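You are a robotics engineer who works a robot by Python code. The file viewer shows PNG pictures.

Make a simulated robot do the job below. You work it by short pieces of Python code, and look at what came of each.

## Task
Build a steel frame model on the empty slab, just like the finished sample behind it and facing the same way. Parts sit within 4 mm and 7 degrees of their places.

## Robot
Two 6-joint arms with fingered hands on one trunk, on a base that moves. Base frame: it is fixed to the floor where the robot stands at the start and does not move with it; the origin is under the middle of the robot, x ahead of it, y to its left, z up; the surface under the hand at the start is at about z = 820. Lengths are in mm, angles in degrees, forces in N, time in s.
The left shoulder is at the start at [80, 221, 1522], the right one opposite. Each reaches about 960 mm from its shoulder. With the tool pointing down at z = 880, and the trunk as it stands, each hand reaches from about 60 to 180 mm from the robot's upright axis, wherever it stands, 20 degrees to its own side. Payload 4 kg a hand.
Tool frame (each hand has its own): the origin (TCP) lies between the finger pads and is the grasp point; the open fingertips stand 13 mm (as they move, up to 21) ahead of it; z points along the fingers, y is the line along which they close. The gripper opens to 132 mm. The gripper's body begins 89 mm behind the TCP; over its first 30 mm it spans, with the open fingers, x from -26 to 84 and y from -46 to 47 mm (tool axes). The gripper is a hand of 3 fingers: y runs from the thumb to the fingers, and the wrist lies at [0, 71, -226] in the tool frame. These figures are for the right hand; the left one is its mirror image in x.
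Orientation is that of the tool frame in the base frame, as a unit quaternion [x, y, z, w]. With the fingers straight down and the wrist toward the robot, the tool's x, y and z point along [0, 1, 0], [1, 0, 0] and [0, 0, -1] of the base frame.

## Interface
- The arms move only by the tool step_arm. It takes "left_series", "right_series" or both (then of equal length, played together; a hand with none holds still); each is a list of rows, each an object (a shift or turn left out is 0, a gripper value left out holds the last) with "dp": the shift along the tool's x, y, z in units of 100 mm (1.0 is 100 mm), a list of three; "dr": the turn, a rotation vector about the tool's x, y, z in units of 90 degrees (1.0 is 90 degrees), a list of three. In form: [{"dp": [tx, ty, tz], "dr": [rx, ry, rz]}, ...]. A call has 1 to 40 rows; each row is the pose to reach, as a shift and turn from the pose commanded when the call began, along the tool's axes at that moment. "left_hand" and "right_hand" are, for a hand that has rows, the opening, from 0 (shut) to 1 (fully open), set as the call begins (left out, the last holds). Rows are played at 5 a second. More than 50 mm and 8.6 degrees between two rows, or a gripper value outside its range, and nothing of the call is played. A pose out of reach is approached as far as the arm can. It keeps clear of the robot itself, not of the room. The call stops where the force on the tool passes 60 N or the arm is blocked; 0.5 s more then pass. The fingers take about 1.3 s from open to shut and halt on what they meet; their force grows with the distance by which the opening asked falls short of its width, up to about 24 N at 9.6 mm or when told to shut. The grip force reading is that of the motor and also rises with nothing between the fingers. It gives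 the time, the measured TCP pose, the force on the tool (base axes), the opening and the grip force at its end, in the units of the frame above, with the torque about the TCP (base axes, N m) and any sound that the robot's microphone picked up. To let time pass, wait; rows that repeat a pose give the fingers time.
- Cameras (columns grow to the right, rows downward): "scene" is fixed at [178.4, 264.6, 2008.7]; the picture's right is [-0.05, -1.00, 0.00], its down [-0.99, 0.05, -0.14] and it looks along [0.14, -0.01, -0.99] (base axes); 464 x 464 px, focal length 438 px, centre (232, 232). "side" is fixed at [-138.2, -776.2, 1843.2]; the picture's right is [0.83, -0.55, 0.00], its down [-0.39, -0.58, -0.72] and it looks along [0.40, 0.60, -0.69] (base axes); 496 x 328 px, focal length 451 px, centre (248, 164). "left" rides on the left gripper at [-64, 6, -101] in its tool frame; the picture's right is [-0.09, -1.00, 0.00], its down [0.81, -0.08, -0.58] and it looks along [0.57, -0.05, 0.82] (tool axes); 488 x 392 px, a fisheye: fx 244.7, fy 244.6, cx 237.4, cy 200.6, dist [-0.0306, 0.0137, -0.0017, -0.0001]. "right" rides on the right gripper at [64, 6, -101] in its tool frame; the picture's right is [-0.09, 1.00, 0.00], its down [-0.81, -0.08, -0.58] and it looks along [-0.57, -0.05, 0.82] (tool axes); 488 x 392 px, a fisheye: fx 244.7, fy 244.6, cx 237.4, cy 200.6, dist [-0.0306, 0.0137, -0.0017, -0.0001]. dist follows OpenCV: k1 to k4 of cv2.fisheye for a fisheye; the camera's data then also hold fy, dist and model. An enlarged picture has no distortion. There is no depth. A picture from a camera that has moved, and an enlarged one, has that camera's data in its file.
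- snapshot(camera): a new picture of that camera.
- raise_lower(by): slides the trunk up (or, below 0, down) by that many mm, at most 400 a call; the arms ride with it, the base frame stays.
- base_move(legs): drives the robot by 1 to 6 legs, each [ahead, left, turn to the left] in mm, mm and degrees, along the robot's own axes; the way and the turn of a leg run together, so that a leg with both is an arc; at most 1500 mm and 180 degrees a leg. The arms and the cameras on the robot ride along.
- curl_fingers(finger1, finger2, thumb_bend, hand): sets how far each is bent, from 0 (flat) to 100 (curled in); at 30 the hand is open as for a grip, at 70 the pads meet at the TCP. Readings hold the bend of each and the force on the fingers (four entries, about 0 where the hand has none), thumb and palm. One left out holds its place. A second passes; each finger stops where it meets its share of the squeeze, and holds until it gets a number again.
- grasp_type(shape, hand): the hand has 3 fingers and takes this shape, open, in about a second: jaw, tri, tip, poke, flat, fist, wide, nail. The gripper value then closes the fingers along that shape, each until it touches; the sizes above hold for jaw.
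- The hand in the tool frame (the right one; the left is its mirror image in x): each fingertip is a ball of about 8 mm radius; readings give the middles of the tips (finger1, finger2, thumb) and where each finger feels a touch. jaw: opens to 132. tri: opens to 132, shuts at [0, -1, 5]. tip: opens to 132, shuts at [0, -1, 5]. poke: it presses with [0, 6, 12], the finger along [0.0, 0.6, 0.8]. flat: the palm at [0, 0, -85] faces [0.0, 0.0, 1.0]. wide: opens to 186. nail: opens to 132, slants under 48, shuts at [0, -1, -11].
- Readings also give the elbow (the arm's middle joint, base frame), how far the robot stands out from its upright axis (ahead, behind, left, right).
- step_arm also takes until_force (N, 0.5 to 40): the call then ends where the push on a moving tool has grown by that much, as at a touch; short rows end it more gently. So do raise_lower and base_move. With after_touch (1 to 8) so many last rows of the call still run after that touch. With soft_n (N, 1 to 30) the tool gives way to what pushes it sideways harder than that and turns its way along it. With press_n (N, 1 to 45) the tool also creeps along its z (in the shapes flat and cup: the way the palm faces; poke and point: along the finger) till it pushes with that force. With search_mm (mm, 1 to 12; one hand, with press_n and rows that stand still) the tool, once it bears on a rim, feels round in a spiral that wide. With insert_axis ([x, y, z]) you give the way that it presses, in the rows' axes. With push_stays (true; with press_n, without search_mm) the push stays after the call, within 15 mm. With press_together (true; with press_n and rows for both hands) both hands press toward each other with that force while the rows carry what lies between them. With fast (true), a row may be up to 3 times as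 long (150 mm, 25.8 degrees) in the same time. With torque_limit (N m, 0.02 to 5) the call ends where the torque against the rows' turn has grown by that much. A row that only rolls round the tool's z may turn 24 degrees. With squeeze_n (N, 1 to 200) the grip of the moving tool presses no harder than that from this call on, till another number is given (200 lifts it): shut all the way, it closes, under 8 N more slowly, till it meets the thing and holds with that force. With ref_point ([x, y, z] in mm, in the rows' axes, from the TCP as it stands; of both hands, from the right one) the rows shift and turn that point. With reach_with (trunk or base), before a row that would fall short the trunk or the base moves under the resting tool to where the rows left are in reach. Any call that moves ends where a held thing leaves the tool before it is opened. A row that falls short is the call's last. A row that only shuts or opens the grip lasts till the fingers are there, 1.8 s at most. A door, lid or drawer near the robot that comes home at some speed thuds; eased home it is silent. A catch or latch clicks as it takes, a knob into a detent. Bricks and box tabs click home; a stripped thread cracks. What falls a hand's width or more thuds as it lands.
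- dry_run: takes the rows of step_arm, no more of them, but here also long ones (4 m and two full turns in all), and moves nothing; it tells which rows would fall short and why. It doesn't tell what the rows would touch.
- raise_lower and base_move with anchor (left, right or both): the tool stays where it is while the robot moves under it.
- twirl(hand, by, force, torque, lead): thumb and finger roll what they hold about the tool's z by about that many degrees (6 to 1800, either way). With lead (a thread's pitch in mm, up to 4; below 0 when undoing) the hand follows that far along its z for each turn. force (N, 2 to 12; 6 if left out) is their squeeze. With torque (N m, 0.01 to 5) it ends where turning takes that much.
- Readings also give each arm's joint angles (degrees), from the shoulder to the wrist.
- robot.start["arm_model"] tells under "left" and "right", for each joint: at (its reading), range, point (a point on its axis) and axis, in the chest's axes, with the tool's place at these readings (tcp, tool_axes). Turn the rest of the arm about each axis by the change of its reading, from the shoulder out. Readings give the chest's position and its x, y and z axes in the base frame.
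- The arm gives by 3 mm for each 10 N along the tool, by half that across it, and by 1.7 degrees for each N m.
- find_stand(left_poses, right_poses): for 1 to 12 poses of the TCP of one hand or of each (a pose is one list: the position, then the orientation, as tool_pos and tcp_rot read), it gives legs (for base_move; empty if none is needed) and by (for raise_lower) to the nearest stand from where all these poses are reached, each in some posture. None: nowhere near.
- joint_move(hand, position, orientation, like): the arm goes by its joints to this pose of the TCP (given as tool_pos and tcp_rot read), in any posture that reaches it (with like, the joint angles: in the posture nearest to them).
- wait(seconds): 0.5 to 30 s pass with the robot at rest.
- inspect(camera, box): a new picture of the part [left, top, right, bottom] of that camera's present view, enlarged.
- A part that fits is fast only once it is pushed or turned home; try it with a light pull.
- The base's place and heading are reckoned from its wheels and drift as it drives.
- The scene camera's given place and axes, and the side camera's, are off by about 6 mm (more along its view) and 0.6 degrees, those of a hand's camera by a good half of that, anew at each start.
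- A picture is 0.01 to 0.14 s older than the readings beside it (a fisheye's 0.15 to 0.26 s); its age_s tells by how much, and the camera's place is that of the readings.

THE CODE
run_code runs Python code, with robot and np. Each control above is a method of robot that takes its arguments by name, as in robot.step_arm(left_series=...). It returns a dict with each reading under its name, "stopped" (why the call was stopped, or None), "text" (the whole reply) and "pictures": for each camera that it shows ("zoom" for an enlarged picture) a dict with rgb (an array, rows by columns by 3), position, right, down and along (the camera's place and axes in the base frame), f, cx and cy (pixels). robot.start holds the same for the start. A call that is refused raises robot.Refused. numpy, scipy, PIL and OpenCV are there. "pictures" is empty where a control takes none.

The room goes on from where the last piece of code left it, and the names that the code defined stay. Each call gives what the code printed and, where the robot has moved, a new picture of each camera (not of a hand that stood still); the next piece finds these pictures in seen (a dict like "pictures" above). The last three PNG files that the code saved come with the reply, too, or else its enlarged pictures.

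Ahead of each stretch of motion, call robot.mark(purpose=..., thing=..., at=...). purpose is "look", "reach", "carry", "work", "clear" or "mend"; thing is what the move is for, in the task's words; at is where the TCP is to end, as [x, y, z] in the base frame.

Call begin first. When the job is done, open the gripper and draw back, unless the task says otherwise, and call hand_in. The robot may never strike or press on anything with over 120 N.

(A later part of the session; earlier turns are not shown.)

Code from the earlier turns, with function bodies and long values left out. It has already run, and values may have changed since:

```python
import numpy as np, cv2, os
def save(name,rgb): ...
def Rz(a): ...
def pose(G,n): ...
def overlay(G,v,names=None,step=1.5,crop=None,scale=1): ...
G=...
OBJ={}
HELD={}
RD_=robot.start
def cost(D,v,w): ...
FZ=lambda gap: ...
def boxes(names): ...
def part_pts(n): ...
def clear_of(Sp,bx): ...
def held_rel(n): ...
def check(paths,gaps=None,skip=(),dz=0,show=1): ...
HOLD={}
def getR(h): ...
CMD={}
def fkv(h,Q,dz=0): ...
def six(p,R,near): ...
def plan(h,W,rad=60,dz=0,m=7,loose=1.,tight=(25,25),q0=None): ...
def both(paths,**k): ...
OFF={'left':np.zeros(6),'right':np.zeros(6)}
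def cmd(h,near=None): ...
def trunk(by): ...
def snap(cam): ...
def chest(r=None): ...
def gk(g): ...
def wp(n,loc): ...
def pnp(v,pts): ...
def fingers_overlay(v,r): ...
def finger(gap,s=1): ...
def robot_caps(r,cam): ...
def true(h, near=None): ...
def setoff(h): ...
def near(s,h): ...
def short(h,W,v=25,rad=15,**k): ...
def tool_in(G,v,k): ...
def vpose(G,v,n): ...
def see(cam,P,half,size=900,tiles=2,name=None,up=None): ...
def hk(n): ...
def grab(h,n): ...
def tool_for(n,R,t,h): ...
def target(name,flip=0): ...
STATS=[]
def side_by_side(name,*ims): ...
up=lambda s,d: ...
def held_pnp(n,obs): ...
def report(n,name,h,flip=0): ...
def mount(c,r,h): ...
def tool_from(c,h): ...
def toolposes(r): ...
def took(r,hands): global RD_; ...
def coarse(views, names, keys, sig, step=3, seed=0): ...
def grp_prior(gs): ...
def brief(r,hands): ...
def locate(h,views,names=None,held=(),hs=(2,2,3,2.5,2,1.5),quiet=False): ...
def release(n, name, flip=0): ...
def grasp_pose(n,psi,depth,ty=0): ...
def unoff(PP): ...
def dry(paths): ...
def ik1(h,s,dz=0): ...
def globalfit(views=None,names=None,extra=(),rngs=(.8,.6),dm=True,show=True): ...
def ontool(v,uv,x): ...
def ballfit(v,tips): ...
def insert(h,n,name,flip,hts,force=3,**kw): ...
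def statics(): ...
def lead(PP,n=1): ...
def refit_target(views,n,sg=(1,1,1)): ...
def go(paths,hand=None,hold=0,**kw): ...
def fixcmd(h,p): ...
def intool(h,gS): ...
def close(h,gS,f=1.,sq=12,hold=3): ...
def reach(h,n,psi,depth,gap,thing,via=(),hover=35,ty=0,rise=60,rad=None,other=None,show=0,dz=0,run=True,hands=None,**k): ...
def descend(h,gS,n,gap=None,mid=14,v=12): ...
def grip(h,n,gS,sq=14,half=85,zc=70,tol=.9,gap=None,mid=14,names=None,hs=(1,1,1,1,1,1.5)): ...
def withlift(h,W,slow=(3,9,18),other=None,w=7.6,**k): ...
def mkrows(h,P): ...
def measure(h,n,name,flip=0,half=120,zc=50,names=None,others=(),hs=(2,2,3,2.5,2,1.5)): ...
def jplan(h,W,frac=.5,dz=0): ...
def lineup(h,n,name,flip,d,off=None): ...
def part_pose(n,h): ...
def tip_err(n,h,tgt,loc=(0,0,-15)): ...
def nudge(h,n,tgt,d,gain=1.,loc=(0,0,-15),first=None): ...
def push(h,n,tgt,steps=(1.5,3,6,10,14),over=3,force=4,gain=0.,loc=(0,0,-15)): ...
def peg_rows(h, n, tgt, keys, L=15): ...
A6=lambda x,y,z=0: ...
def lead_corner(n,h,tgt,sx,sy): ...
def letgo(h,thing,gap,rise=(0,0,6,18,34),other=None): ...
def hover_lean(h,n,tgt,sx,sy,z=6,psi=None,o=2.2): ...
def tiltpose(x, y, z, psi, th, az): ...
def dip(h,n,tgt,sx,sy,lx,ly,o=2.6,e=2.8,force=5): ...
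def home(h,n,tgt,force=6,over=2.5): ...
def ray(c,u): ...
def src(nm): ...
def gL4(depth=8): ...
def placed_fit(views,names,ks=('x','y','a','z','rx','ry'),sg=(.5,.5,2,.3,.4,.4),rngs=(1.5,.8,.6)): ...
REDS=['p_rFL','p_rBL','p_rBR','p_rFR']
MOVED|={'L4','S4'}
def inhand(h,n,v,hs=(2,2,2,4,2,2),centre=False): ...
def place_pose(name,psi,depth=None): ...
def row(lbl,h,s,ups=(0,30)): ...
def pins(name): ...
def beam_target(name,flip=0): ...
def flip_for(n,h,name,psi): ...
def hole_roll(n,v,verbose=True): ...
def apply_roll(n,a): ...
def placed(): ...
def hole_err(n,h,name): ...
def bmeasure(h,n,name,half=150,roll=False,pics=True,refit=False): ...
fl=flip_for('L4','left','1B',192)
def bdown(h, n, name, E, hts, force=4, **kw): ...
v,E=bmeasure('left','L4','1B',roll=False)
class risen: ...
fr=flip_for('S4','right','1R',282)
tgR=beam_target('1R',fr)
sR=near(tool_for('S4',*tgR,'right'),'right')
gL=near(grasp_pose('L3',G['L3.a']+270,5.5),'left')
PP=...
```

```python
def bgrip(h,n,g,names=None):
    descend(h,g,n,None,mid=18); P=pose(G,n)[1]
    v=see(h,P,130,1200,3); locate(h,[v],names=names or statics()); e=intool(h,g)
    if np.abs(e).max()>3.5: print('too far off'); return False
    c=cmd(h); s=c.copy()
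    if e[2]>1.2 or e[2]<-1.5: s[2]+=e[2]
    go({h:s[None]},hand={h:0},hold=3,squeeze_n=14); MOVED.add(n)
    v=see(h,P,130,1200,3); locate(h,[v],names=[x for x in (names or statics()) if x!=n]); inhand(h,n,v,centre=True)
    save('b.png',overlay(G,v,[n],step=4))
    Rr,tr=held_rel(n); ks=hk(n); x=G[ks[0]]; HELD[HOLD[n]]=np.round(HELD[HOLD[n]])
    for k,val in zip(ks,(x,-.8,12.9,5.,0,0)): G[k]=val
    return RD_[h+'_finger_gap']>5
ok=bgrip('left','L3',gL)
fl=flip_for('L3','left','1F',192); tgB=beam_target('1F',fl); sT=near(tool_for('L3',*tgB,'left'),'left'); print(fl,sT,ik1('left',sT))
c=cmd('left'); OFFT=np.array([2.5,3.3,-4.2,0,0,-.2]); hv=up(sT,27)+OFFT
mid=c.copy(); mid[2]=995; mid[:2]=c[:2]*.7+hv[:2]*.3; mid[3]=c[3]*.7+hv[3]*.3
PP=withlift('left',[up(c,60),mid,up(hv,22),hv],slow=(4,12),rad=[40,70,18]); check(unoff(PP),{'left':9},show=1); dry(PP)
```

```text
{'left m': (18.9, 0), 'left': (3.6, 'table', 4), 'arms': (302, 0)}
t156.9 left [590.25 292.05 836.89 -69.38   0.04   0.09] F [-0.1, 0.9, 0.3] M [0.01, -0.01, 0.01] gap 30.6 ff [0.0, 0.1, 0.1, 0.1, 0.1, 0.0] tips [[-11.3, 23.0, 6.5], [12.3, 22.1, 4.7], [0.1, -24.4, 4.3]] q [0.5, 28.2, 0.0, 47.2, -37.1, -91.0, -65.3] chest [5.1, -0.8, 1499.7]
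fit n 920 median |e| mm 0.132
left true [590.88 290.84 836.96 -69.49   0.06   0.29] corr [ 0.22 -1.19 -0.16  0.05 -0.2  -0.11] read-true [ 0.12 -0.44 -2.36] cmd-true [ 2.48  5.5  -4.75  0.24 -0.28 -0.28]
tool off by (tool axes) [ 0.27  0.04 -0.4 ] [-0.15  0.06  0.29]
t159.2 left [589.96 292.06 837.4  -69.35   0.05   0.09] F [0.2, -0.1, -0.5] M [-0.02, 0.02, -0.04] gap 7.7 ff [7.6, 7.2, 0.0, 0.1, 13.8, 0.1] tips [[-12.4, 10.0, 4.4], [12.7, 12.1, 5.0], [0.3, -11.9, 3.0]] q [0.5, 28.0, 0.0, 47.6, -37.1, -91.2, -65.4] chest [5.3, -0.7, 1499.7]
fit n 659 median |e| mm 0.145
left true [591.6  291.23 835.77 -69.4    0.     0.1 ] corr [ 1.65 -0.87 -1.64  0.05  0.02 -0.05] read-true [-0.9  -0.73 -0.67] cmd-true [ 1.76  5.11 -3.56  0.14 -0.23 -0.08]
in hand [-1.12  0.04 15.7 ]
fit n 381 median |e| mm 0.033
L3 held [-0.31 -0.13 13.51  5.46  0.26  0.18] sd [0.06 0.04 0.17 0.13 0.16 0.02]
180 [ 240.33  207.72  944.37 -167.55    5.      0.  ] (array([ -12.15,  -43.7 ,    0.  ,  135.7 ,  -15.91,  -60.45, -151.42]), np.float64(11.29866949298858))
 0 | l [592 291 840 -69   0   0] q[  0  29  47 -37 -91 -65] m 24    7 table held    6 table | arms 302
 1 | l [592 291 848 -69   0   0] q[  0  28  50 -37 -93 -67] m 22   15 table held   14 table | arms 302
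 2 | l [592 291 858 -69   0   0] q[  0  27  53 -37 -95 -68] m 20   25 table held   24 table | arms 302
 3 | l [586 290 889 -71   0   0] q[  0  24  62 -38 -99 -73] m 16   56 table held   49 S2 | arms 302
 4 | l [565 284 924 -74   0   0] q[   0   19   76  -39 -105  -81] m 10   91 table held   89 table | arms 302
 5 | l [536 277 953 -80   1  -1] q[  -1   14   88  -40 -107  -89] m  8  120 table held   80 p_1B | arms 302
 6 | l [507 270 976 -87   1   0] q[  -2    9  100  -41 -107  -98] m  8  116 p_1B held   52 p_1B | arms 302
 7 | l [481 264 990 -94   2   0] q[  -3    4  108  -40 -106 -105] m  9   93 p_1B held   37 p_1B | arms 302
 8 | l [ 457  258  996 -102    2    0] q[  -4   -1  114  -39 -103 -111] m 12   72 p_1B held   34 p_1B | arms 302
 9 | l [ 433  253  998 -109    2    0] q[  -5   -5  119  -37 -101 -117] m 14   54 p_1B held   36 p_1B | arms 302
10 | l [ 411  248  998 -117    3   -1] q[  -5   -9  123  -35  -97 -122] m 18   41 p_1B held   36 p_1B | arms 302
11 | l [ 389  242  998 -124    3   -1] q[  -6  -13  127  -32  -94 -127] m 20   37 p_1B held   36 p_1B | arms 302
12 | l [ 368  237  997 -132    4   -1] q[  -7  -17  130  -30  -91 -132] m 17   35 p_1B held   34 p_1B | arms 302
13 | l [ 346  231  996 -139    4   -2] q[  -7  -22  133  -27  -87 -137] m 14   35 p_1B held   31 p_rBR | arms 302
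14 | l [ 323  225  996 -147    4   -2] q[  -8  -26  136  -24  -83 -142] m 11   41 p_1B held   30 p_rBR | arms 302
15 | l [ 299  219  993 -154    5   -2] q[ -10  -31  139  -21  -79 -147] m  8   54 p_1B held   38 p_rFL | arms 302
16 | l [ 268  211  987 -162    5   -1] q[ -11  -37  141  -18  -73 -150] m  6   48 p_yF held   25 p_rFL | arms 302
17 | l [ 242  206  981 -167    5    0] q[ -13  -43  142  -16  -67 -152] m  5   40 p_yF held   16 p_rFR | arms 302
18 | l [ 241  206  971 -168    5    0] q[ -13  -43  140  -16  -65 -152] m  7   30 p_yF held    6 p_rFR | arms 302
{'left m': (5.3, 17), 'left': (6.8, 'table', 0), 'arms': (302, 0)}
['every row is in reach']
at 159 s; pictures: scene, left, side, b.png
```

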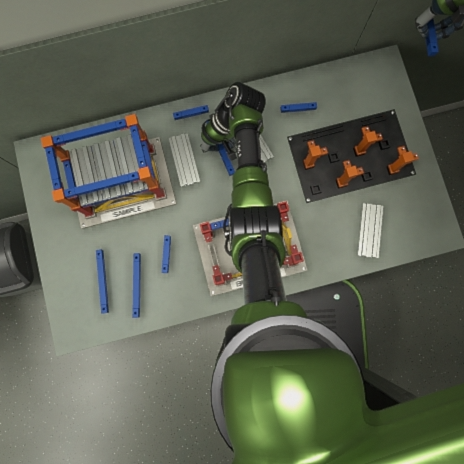

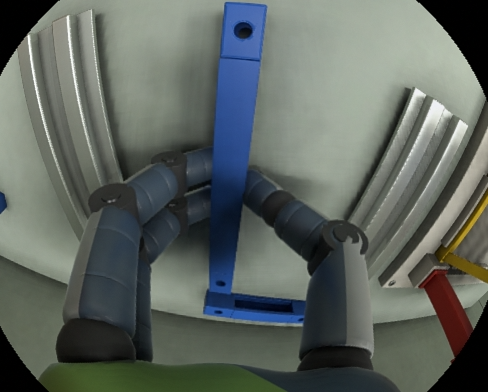

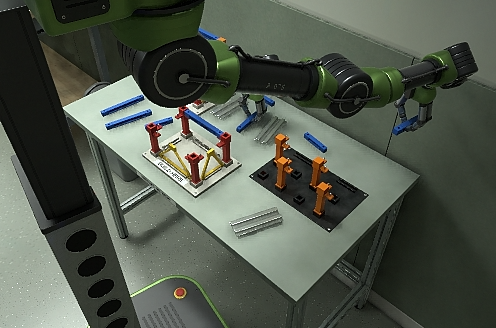

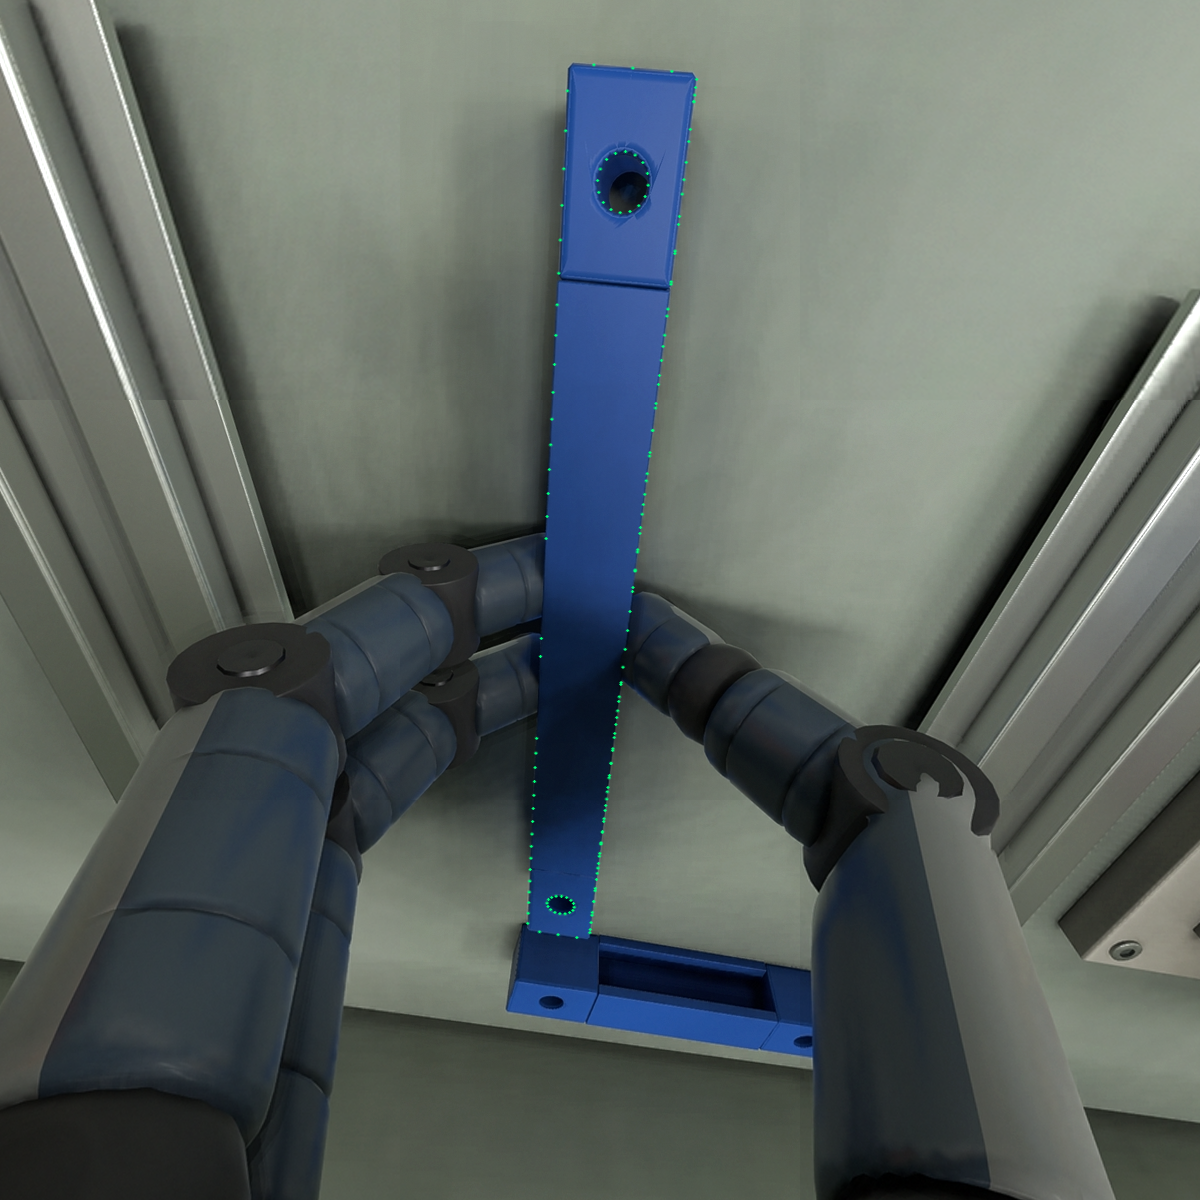

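```python
robot.mark(purpose='carry',thing='lower front beam',at=[float(x) for x in sT[:3]]); go(PP,hold=2)
v,E=bmeasure('left','L3','1F',roll=True)
```

```text
t163.7 left [ 240.11  207.04  969.73 -167.5     5.03    0.33] F [-0.3, -0.8, -0.7] M [0.01, 0.02, 0.0] gap 7.5 ff [8.6, 8.7, 0.1, 0.1, 15.2, 0.0] tips [[-12.4, 10.0, 4.4], [12.1, 10.8, 4.8], [0.3, -11.9, 3.0]] q [-12.0, -44.2, 0.0, 140.1, -15.1, -64.0, -152.7] chest [3.0, 0.3, 1499.7]
fit n 1288 median |e| mm 0.148
left true [ 240.77  207.69  970.58 -167.47    5.1     0.3 ] corr [0.77 0.63 0.87 0.01 0.08 0.02] read-true [-0.27 -0.29  0.02] cmd-true [ 2.06  3.34 -3.41 -0.08 -0.1  -0.5 ]
L3 roll more by 0.25 dx 0.4 score 12.3 median 6.0 n 25
held [-0.18 -0.19 13.26  5.26 -0.2   0.03]
hole bottoms vs pins (slab axes, height over the seat) [-0.15 -0.   26.04] [-0.33 -0.67 25.78] lean [-0.16  0.1 ]
at 164 s; pictures: scene, left, side, a.png
```

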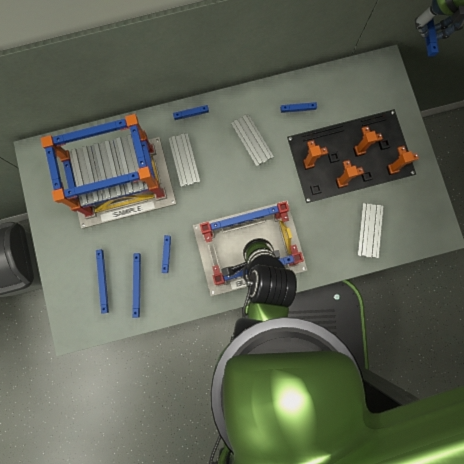

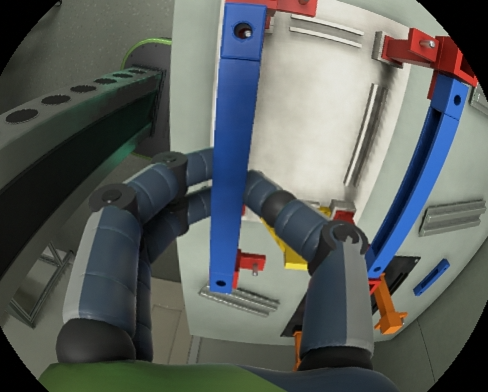

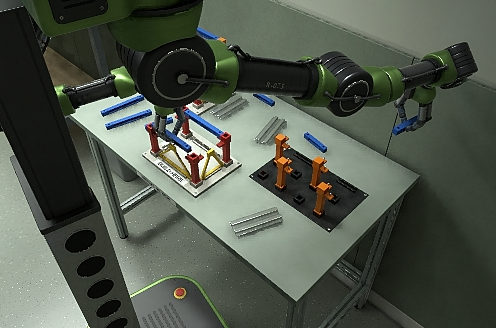

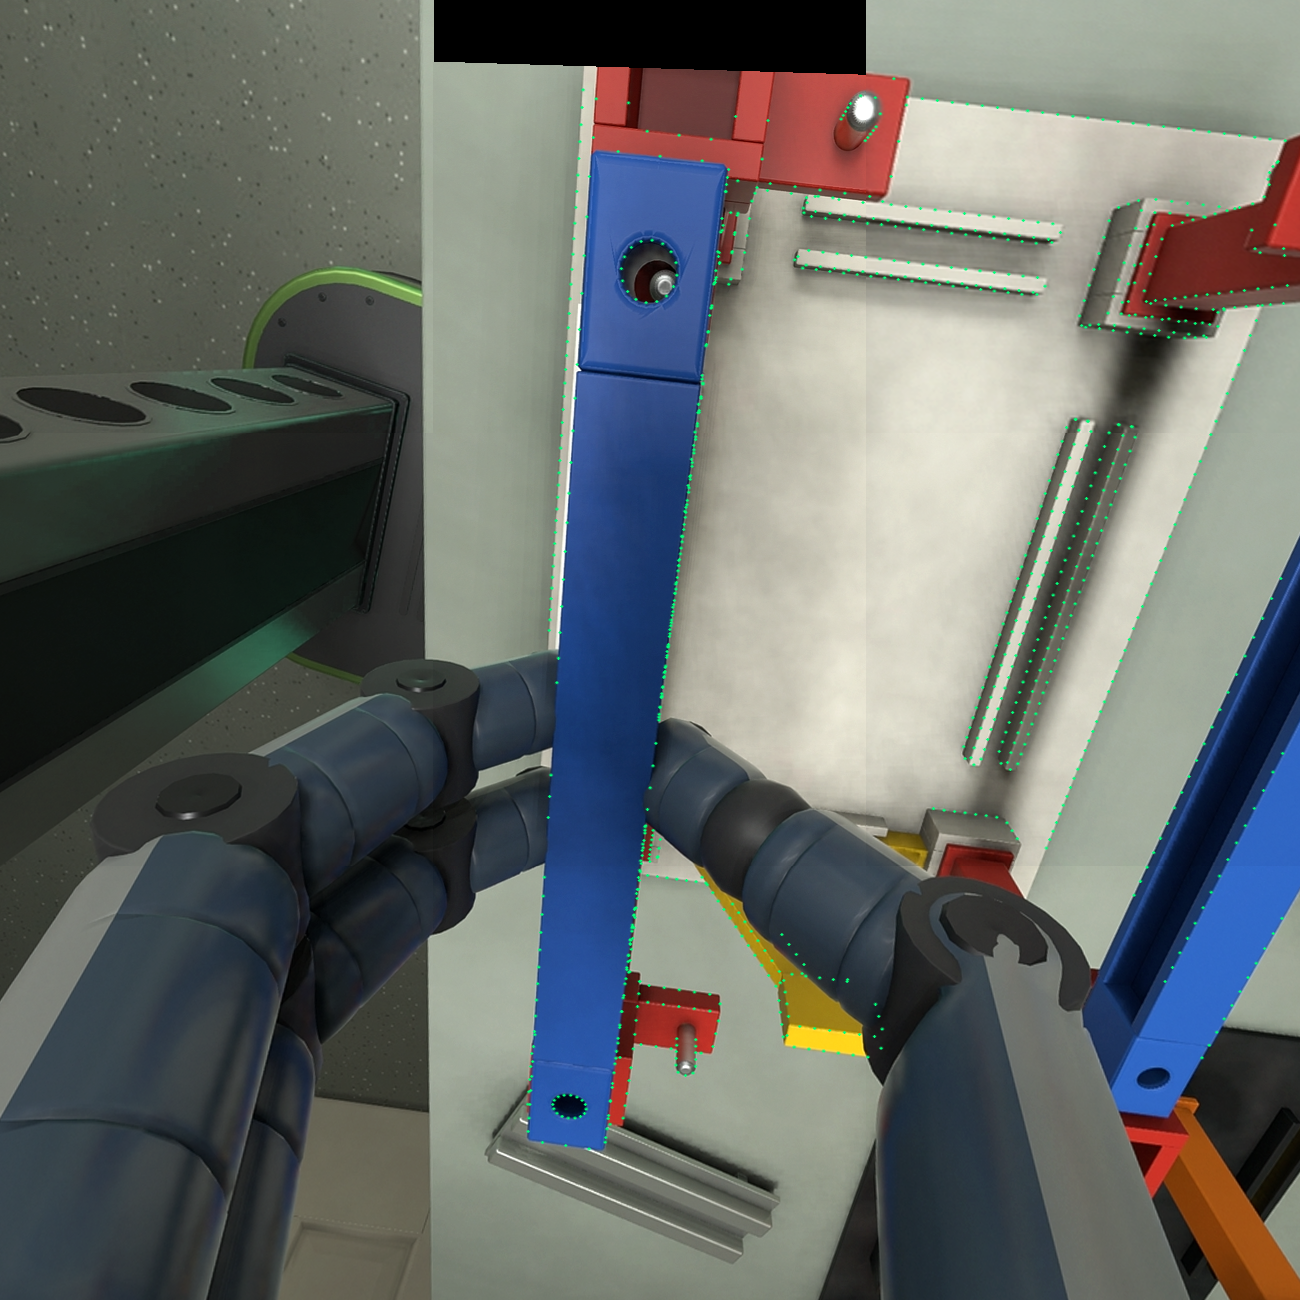

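```python
bdown('left','L3','1F',E,[21,14,10,5,0,-1.5])
v,E=bmeasure('left','L3','1F',roll=False)
```

```text
shift [0.16 0.38] yaw -0.07
t165.2 left [ 240.49  209.38  945.78 -167.45    5.03    0.19] F [0.0, -0.9, 2.1] M [0.06, 0.02, 0.01] gap 6.4 ff [10.6, 8.2, 0.1, 0.0, 16.2, 0.0] tips [[-12.3, 10.2, 4.2], [12.1, 10.8, 4.8], [0.4, -11.1, 3.3]] q [-11.9, -43.9, 0.0, 135.9, -15.7, -60.2, -151.6] chest [2.9, 0.4, 1499.8]
fit n 1434 median |e| mm 0.163
left true [ 240.33  208.17  947.27 -167.49    5.1     0.24] corr [-0.   -1.09  1.44 -0.06  0.06 -0.04] read-true [-0.23 -0.97 -1.17] cmd-true [ 2.66  3.24 -7.51 -0.12 -0.1  -0.44]
held [-0.11 -1.   13.42  5.26  0.11  0.42]
hole bottoms vs pins (slab axes, height over the seat) [-0.21  0.5   2.84] [ 0.67 -0.16  1.89] lean [-0.15  0.37]
at 165 s; pictures: scene, left, side, a.png
```

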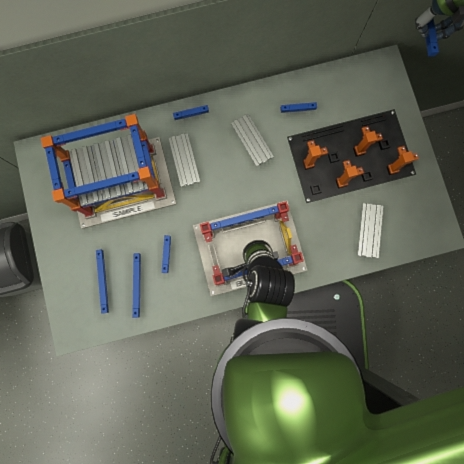

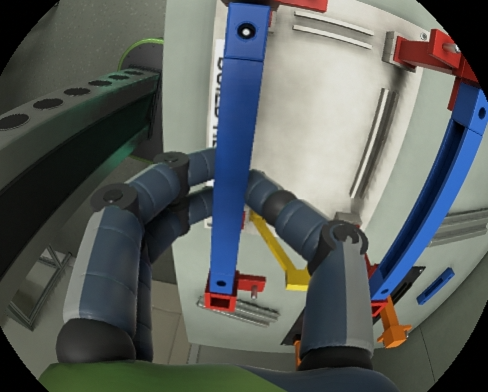

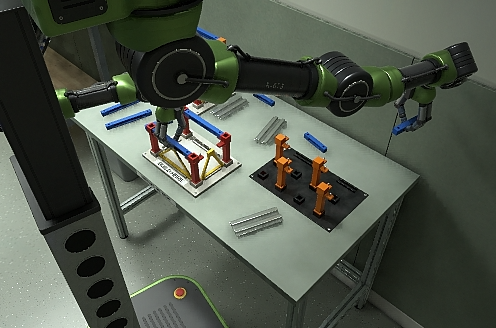

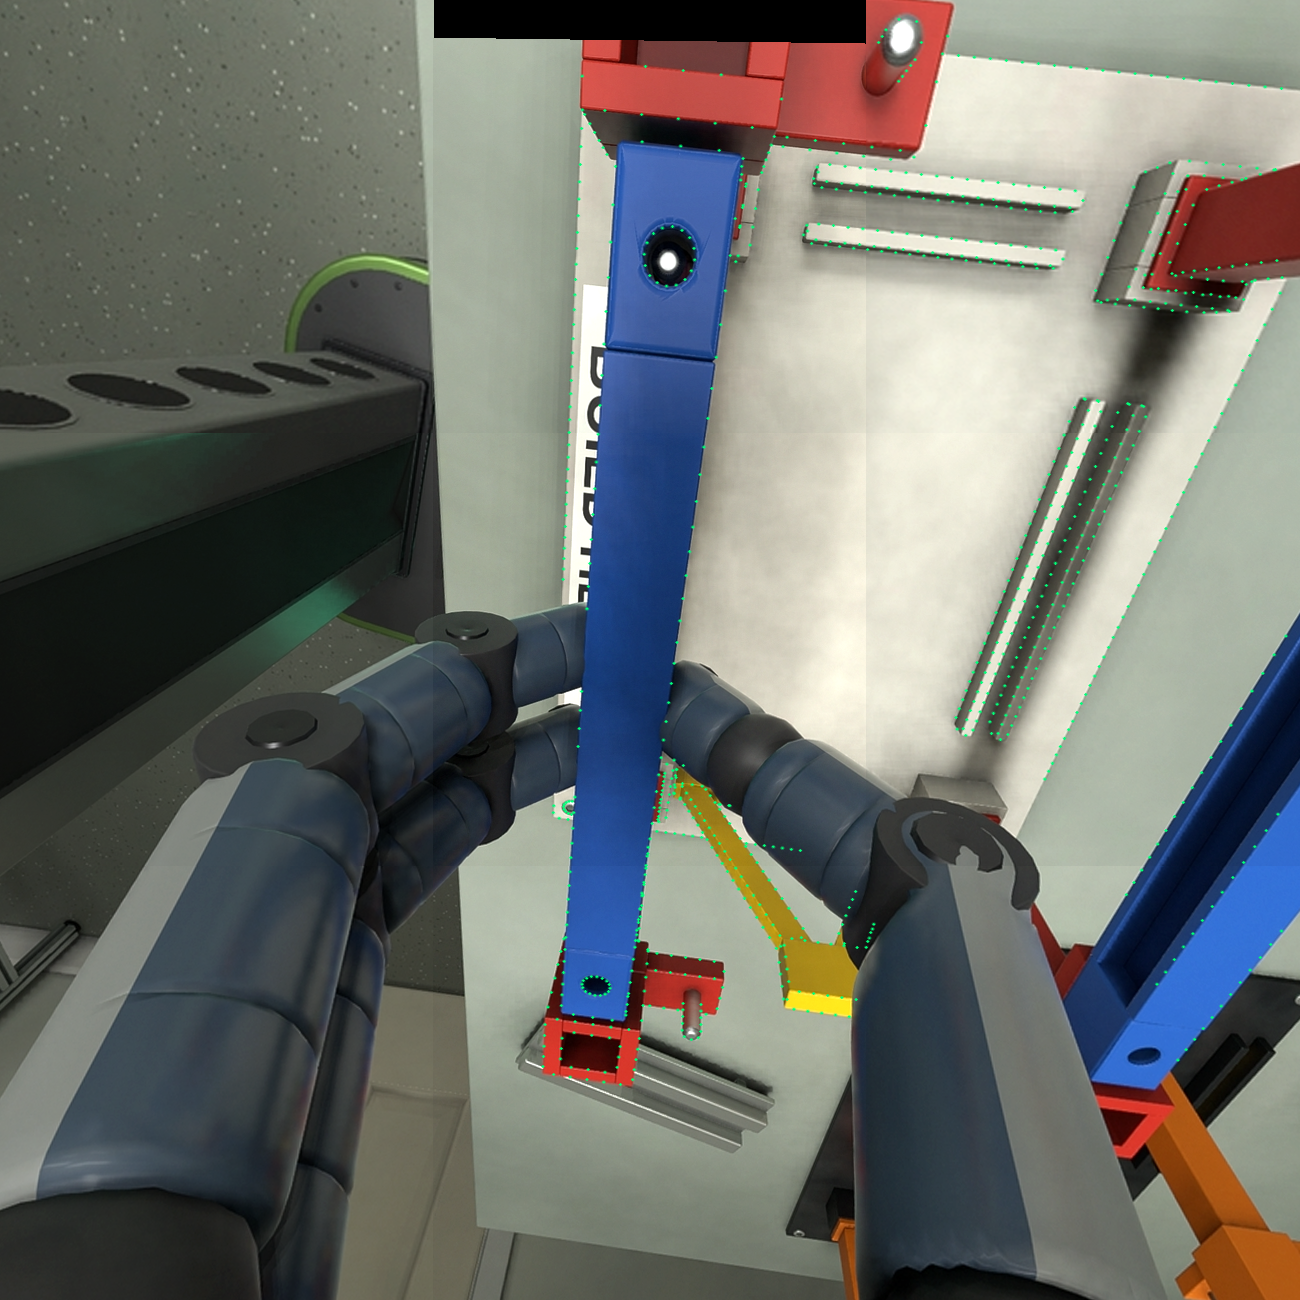

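```python
vS=see('side',target('1F')[1]+[0,0,0],100,1200,2); save('b.png',overlay(G,vS,['L3'],step=6))
print(RD_['text'])
```

```text
time: 165.2
left_tool_pos: [240.1, 207.2, 946.1]
left_tcp_rot: [0.779, -0.625, -0.026, 0.035]
left_force: [0.0, -0.9, 2.1]
left_moment: [0.06, 0.02, 0.01]
left_finger_gap: 6.4
left_grip_force: 13.8
left_shape: jaw
left_bend: [69.0, 69.0, 68.0]
left_finger forces: [10.6, 8.2, 0.1, 0.0, 16.2, 0.0]
left_fingertips: [[-12.3, 10.2, 4.2], [12.1, 10.8, 4.8], [0.4, -11.1, 3.3]]
left_touch: [[-10.5, 7.8, 5.5], [12.2, 7.5, 2.7], [-0.6, -8.9, 3.3]]
left_joint angles: [-11.9, -43.9, 0.0, 135.9, -15.7, -60.2, -151.6]
left_elbow: [-147.3, 268.0, 1203.2]
right_tool_pos: [761.2, -215.8, 1071.2]
right_tcp_rot: [1.0, 0.013, -0.001, -0.001]
right_force: [0.9, -0.2, 0.0]
right_moment: [-0.03, -0.01, 0.03]
right_finger_gap: 8.0
right_grip_force: 13.8
right_shape: jaw
right_bend: [69.0, 69.0, 67.0]
right_finger forces: [11.1, 8.8, 0.0, 0.0, 16.3, 0.1]
right_fingertips: [[11.6, 9.9, 4.7], [-12.1, 9.4, 5.3], [0.7, -10.7, 2.6]]
right_touch: [[11.0, 8.1, 3.5], [-12.1, 8.1, 4.4], [-0.2, -7.9, 1.8]]
right_joint angles: [5.6, 59.9, 0.0, 28.5, 39.8, -93.3, 83.5]
right_elbow: [421.6, -255.0, 1344.1]
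left joints allow a turn about the tool's z of: [10.0, -70.0]
trunk travel left (down, up): [-752.0, 88.0]
robot x, y, heading: [-0.8, 2.2, -0.2]
stands out: [851.0, 290.0, 329.0, 345.0]
chest position: [2.9, 0.4, 1499.8]
chest axes: [[1.0, 0.0, -0.0021], [0.0, 1.0, 0.0], [0.0021, 0.0, 1.0]]
at 165 s; pictures: b.png
```

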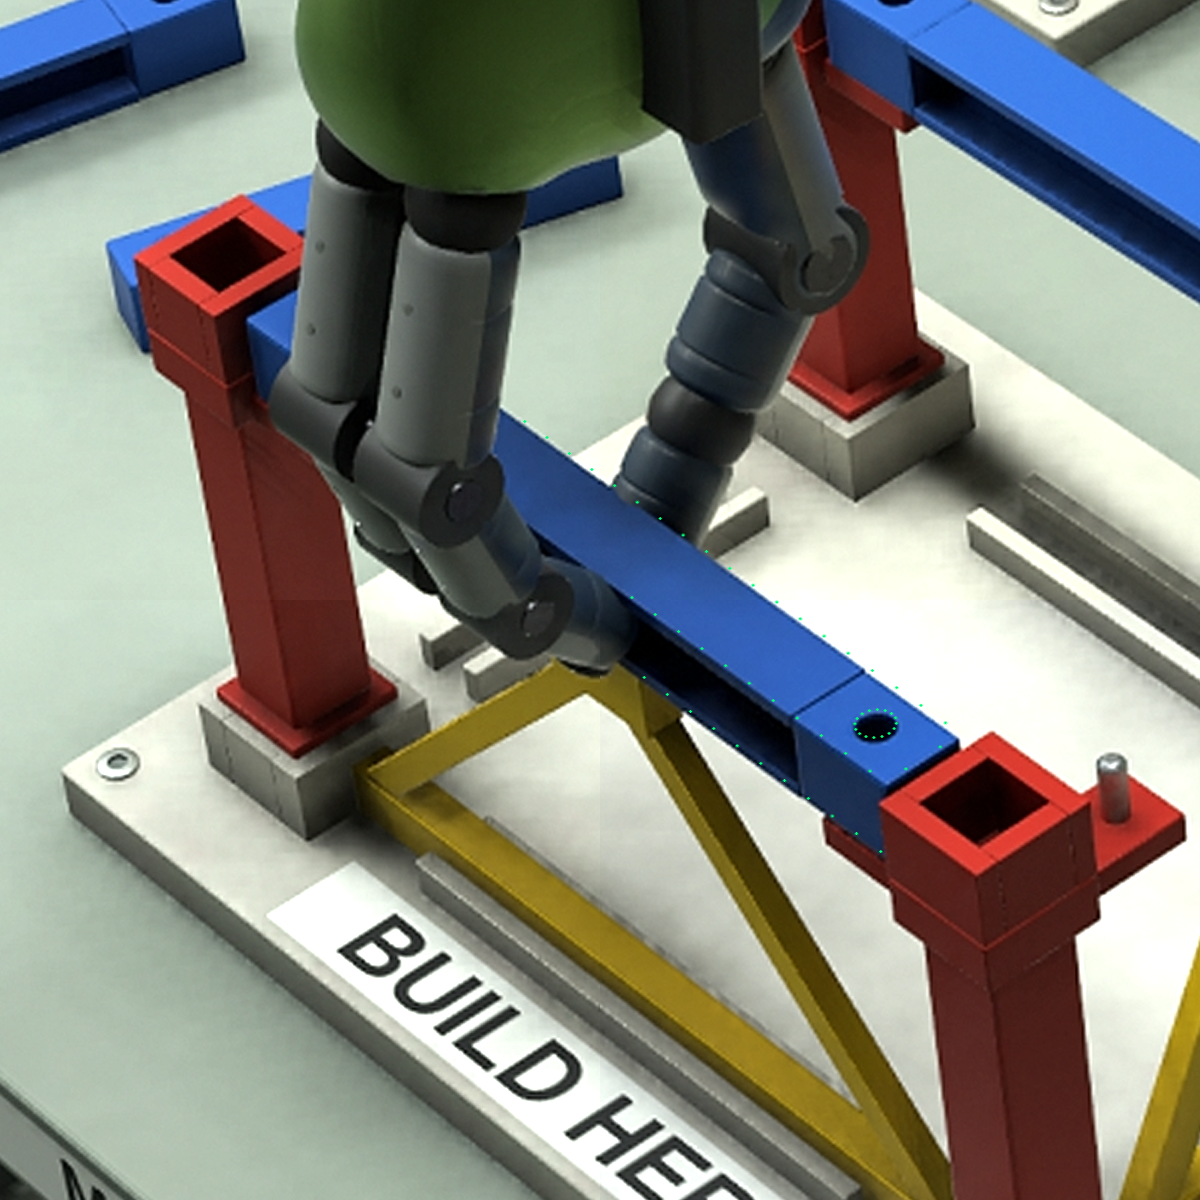

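```python
release('L3','1F',fl); OFF['left']=np.array([3,3.5,-5,0,0,-.2])
gL=near(grasp_pose('S3',G['S3.a']+90,5.5),'left')
with risen('left'):
    cL=cmd('left'); hL=up(gL,32)+OFF['left']; mid=cL*.45+hL*.55; mid[2]=1000
    DL=plan('left',[cL,mid,up(hL,45),hL],rad=[90,35]); PP=both({'left':DL}); check(unoff(PP),{'left':30},show=1)
```

```text
0 | l [ 250  205  980 -168    5    0] q[ -13  -42  141  -15  -67 -153] m  6   21 p_1F | arms 302
 1 | l [ 279  196  983 -168    5    0] q[ -14  -36  139  -15  -71 -154] m  8   23 p_1F | arms 302
 2 | l [ 318  183  987 -169    4    0] q[ -15  -29  136  -15  -75 -155] m 11   35 p_1B | arms 302
 3 | l [ 357  171  991 -170    4    0] q[ -15  -22  132  -15  -77 -156] m 15   29 p_1B | arms 302
 4 | l [ 396  158  995 -171    3    0] q[ -15  -15  128  -15  -79 -157] m 15   32 p_rBR | arms 299
 5 | l [ 435  146  998 -172    3    0] q[ -16   -9  123  -14  -80 -158] m 14   36 p_rBR | arms 285
 6 | l [ 474  134  996 -173    2    0] q[ -16   -3  117  -14  -79 -158] m 14   55 p_rBR | arms 273
 7 | l [ 513  121  990 -174    2    0] q[ -16    2  109  -14  -76 -159] m 13   63 c10 | arms 265
 8 | l [ 550  110  978 -174    2    0] q[ -16    8  101  -14  -73 -158] m 14   40 c10 | arms 263
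 9 | l [ 587   98  963 -175    1    0] q[ -16   13   92  -14  -68 -158] m 14   29 c10 | arms 252
10 | l [ 623   87  947 -176    1    0] q[ -16   18   81  -14  -63 -157] m 15   31 c10 | arms 225
11 | l [ 659   75  931 -177    0    0] q[ -16   24   70  -15  -57 -156] m 16   52 c10 | arms 202
12 | l [ 691   65  908 -177    0    0] q[ -16   31   55  -16  -49 -154] m 18   59 S3 | arms 188
13 | l [ 698   63  879 -178    0    0] q[ -16   35   43  -18  -41 -151] m 21   31 S3 | arms 184
14 | l [ 698   63  869 -178    0    0] q[ -16   36   40  -19  -39 -150] m 22   22 S3 | arms 185
{'left m': (6.2, 0), 'left': (20.7, 'p_1F', 0), 'arms': (184, 13)}
at 165 s; pictures: none, as the robot has not moved
```

```python
with risen('left'):
    cL=cmd('left'); mid=cL*.33+hL*.67; mid[2]=1003
    DL=plan('left',[cL,mid,up(hL,45),hL],rad=[90,35]); PP=both({'left':DL}); check(unoff(PP),{'left':30},show=0)
letgo('left','lower front beam',30,rise=(0,0,0,6,18,34))
if dry(PP):
    robot.mark(purpose='reach',thing='short beam',at=[float(x) for x in gL[:3]]); go(PP,hold=2)
    vl=see('left',pose(G,'S3')[1],150,1200,3); locate('left',[vl],names=statics()); refit_target([vl],'S3'); intool('left',gL)
    save('a.png',overlay(G,vl,statics(),step=4))
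    vS=see('side',[303,222,900],160,1100,2); vS['caps']=[]; placed_fit([vS],['p_1F'],sg=(.5,.5,.5,.5,.5,.3)); save('b.png',overlay(G,vS,placed(),step=6))
```

```text
{'left m': (6.2, 0), 'left': (20.6, 'p_1F', 0), 'arms': (184, 13)}
t168.6 left [ 239.4   209.7   976.2  -167.37    5.05    0.3 ] F [-0.4, -0.4, 0.0] M [0.01, -0.04, 0.04] gap 31.7 ff [0.0, 0.0, 0.1, 0.0, 0.0, 0.0] tips [[-12.3, 23.7, 5.0], [11.6, 23.4, 5.3], [-0.4, -25.1, 4.4]] q [-11.7, -44.2, 0.0, 141.1, -14.9, -64.9, -153.2] chest [2.9, 0.4, 1499.7]
['every row is in reach']
t172.7 left [ 699.01   61.47  870.17 -177.43   -0.2     0.04] F [-0.3, -0.2, 0.9] M [-0.04, -0.02, 0.02] gap 31.8 ff [0.0, 0.0, 0.0, 0.0, 0.1, 0.0] tips [[-12.3, 23.7, 5.0], [11.6, 23.4, 5.3], [-0.4, -25.1, 4.4]] q [-16.7, 33.9, 0.0, 43.6, -19.3, -40.2, -150.2] chest [4.9, -0.8, 1499.1]
fit n 434 median |e| mm 0.103
left true [ 698.47   60.55  870.47 -177.55   -0.09    0.21] corr [-0.24 -0.6   0.12 -0.17  0.1  -0.11] read-true [ 0.73 -0.75  0.33] cmd-true [ 3.    5.58 -6.91 -0.1   0.09 -0.41]
S3 moved in my model by [-0.02 -0.27 -0.01]
tool off by (tool axes) [  2.08   0.09 -33.91] [ 0.1  -0.09  0.21]
p_1F off (slab axes) [-0.02  0.38  0.35] yaw -0.22 tilt [0.2  0.01] sd [0.14 0.36 0.05 0.32 0.19 0.06]
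at 173 s; pictures: scene, left, side, a.png, b.png
```

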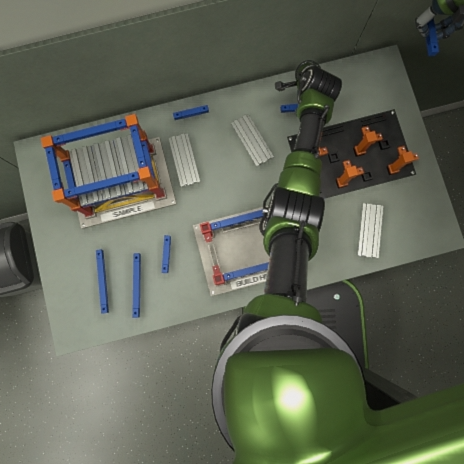

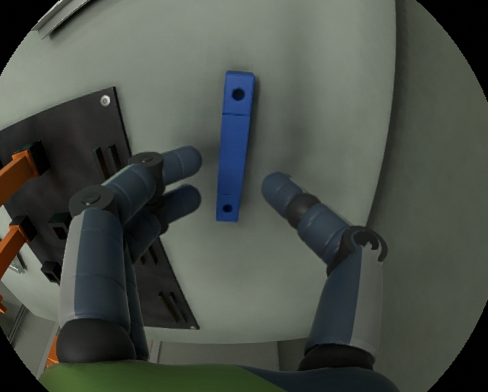

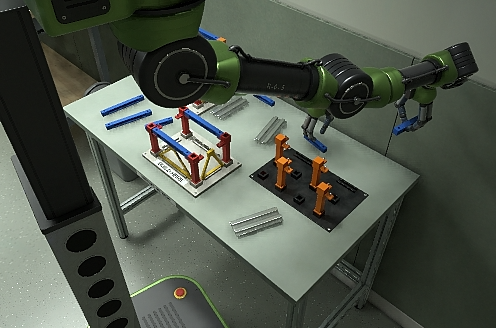

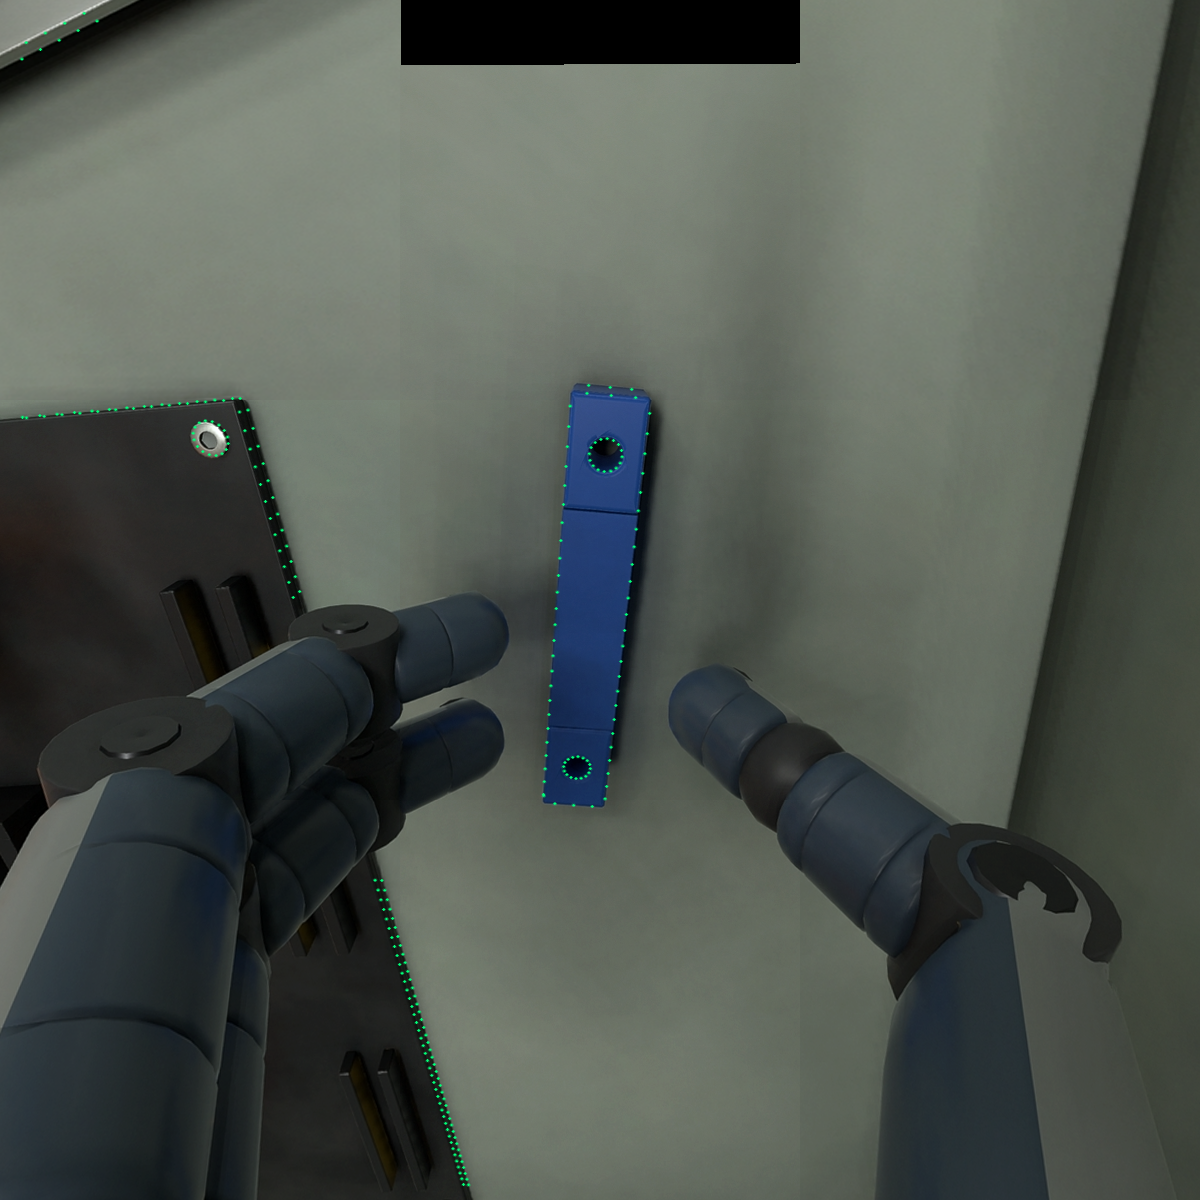

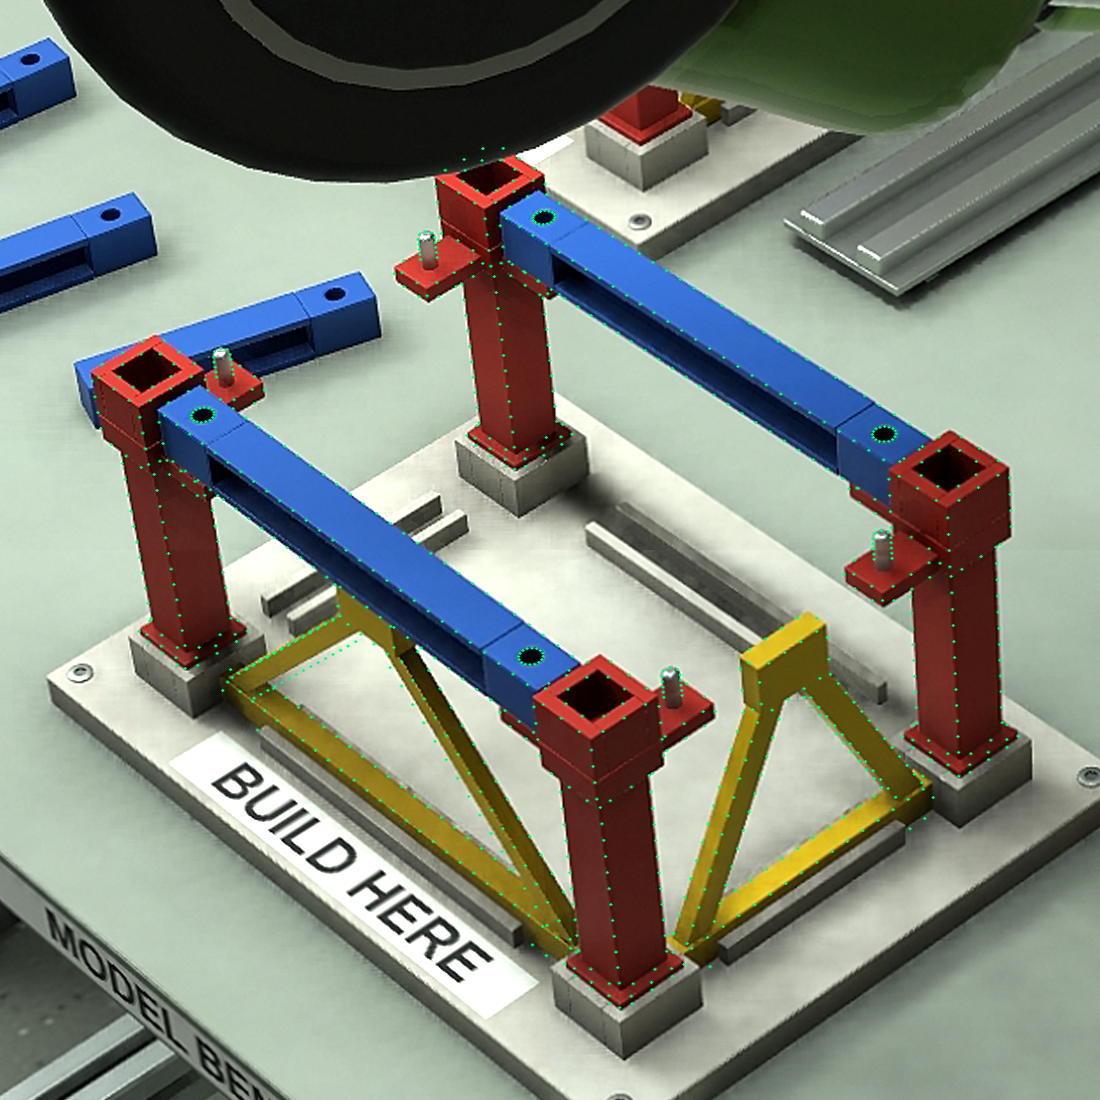

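```python
gL=near(grasp_pose('S3',G['S3.a']+90,5.5),'left'); ok=bgrip('left','S3',gL)
placed_fit([vS],REDS)
fl=flip_for('S3','left','1L',282); tgB=beam_target('1L',fl); sT=near(tool_for('S3',*tgB,'left'),'left'); print(fl,sT,[ (dz,ik1('left',sT,dz),ik1('left',up(sT,27),dz)[1]) for dz in(0,40,85)])
c=cmd('left'); OFFT=np.array([2.2,3.6,-4,0,0,-.2]); hv=up(sT,27)+OFFT
mid=c*.6+hv*.4; mid[2]=995
PP=withlift('left',[up(c,60),mid,up(hv,20),hv],slow=(4,12),rad=[40,70,16]); check(unoff(PP),{'left':9},show=1); dry(PP)
```

```text
{'left m': (21.9, 4), 'left': (3.6, 'table', 4), 'arms': (184, 0)}
t175.0 left [ 698.11   64.04  835.6  -177.74    0.     -0.09] F [0.6, -0.3, 0.3] M [0.01, 0.02, 0.05] gap 31.8 ff [0.0, 0.0, 0.0, 0.1, 0.0, 0.0] tips [[-12.3, 23.7, 5.0], [11.6, 23.4, 5.3], [-0.4, -25.1, 4.4]] q [-16.4, 38.7, 0.0, 28.7, -23.8, -30.8, -144.9] chest [4.9, -0.8, 1499.1]
fit n 466 median |e| mm 0.156
left true [ 697.33   63.64  835.47 -178.02   -0.04    0.01] corr [-0.54 -0.19 -0.25 -0.09 -0.04 -0.28] read-true [ 0.07  0.66 -0.67] cmd-true [ 4.12  4.31 -5.82  0.26  0.13 -0.42]
tool off by (tool axes) [-1.32  1.07  1.09] [-0.36 -0.04  0.01]
t176.9 left [ 698.31   63.94  835.6  -177.76   -0.01   -0.09] F [-0.5, -0.4, -0.5] M [0.03, -0.01, -0.02] gap 12.1 ff [6.2, 7.0, 0.0, 0.0, 12.7, 0.0] tips [[-11.3, 10.1, 4.3], [12.0, 9.6, 3.8], [-0.2, -12.1, 1.7]] q [-16.4, 38.7, 0.0, 28.7, -23.8, -30.8, -145.0] chest [5.1, -0.8, 1499.1]
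fit n 284 median |e| mm 0.184
left true [ 697.     63.6   835.61 -178.03   -0.02    0.09] corr [-1.04  0.01 -0.2  -0.18 -0.02 -0.26] read-true [ 0.5   0.7  -0.91] cmd-true [ 4.45  4.35 -5.97  0.26  0.12 -0.5 ]
in hand [ 1.26 -1.4  15.55]
fit n 184 median |e| mm 0.050
S3 held [ 1.23 -1.62 12.3   5.81 -0.22  0.73] sd [0.12 0.22 0.22 0.75 0.22 0.05]
p_rFL off (slab axes) [-0.19  0.8   0.17] yaw -0.61 tilt [ 0.27 -0.07] sd [0.11 0.27 0.15 0.24 0.08 0.05]
p_rBL off (slab axes) [ 0.06  0.27 -0.01] yaw -0.32 tilt [0.06 0.34] sd [0.13 0.27 0.16 0.24 0.06 0.07]
p_rBR off (slab axes) [0.65 0.15 0.11] yaw -0.28 tilt [-0.27  0.15] sd [0.15 0.24 0.14 0.25 0.06 0.06]
p_rFR off (slab axes) [ 0.06  0.27 -0.  ] yaw -0.46 tilt [-0.09 -0.27] sd [0.12 0.24 0.14 0.26 0.05 0.06]
180 [280.99 319.42 944.37 -77.9    5.    -0.  ] [(0, (array([ 13.24, -25.42,   0.  , 127.12, -35.42, -98.89, -97.67]), np.float64(2.5757438434613107)), np.float64(3.196909732936575)), (40, (array([ 13.23, -25.65,   0.  , 120.59, -35.  , -93.38, -93.75]), np.float64(2.3493057995633997)), np.float64(2.4156787197578993)), (85, (array([ 13.21, -25.03,   0.  , 112.67, -34.97, -87.4 , -89.55]), np.float64(2.970796569393819)), np.float64(2.4925154488107353))]
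 0 | l [ 697   64  840 -178    0    0] q[ -16   39   29  -23  -31 -146] m 26    7 table held    6 table | arms 190
 1 | l [ 697   64  848 -178    0    0] q[ -16   37   33  -21  -34 -148] m 24   15 table held   14 table | arms 189
 2 | l [ 697   64  858 -178    0    0] q[ -16   36   38  -19  -37 -150] m 22   25 table held   24 table | arms 188
 3 | l [ 691   67  887 -177    0    0] q[ -16   31   51  -18  -45 -152] m 20   54 table held   53 table | arms 191
 4 | l [ 667   82  915 -171    0    0] q[ -16   25   65  -19  -55 -149] m 23   57 c10 held   81 table | arms 210
 5 | l [ 636  101  934 -163    1    0] q[ -16   20   77  -22  -64 -144] m 28   47 c10 held   75 c10 | arms 235
 6 | l [ 606  119  953 -156    1    0] q[ -15   16   86  -25  -71 -139] m 33   47 c10 held   58 c10 | arms 263
 7 | l [ 575  138  972 -149    1    0] q[ -15   12   95  -27  -79 -135] m 36   58 c10 held   57 c10 | arms 269
 8 | l [ 545  157  987 -142    2    0] q[ -14    8  102  -29  -85 -132] m 30   79 c10 held   67 c10 | arms 271
 9 | l [ 514  175  996 -134    2    0] q[ -13    5  108  -31  -90 -128] m 25   94 p_rBR held   83 c10 | arms 277
10 | l [ 483  194  999 -127    2    0] q[ -12    1  113  -33  -95 -124] m 20   77 p_rBR held   69 p_1B | arms 288
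11 | l [ 453  213  999 -120    3    0] q[ -10   -3  117  -35  -98 -120] m 17   62 p_1B held   46 p_1B | arms 302
12 | l [ 422  231  998 -112    3    0] q[  -8   -7  121  -36 -101 -116] m 14   44 p_1B held   35 p_1B | arms 302
13 | l [ 391  250  997 -105    4    0] q[  -5  -11  125  -37 -103 -112] m 12   36 p_1B held   35 p_1B | arms 302
14 | l [361 269 996 -98   4   0] q[  -1  -15  128  -37 -105 -109] m 10   34 p_1B held   34 p_1B | arms 302
15 | l [330 287 995 -90   4   0] q[   3  -19  131  -37 -106 -106] m  9   35 p_1B held   33 p_1B | arms 302
16 | l [299 306 994 -83   5   0] q[   9  -22  133  -37 -106 -104] m  6   43 p_rBL held   30 p_rBL | arms 302
17 | l [279 318 983 -78   5   0] q[  13  -25  133  -36 -104 -102] m  3   35 p_rFL held   19 p_rFL | arms 301
18 | l [279 319 973 -78   5   0] q[  13  -25  132  -36 -103 -100] m  3   27 p_rFL held    8 p_rFL | arms 301
{'left m': (2.6, 18), 'left': (6.6, 'table', 0), 'arms': (188, 2)}
['every row is in reach']
at 177 s; pictures: scene, left, side, b.png
```

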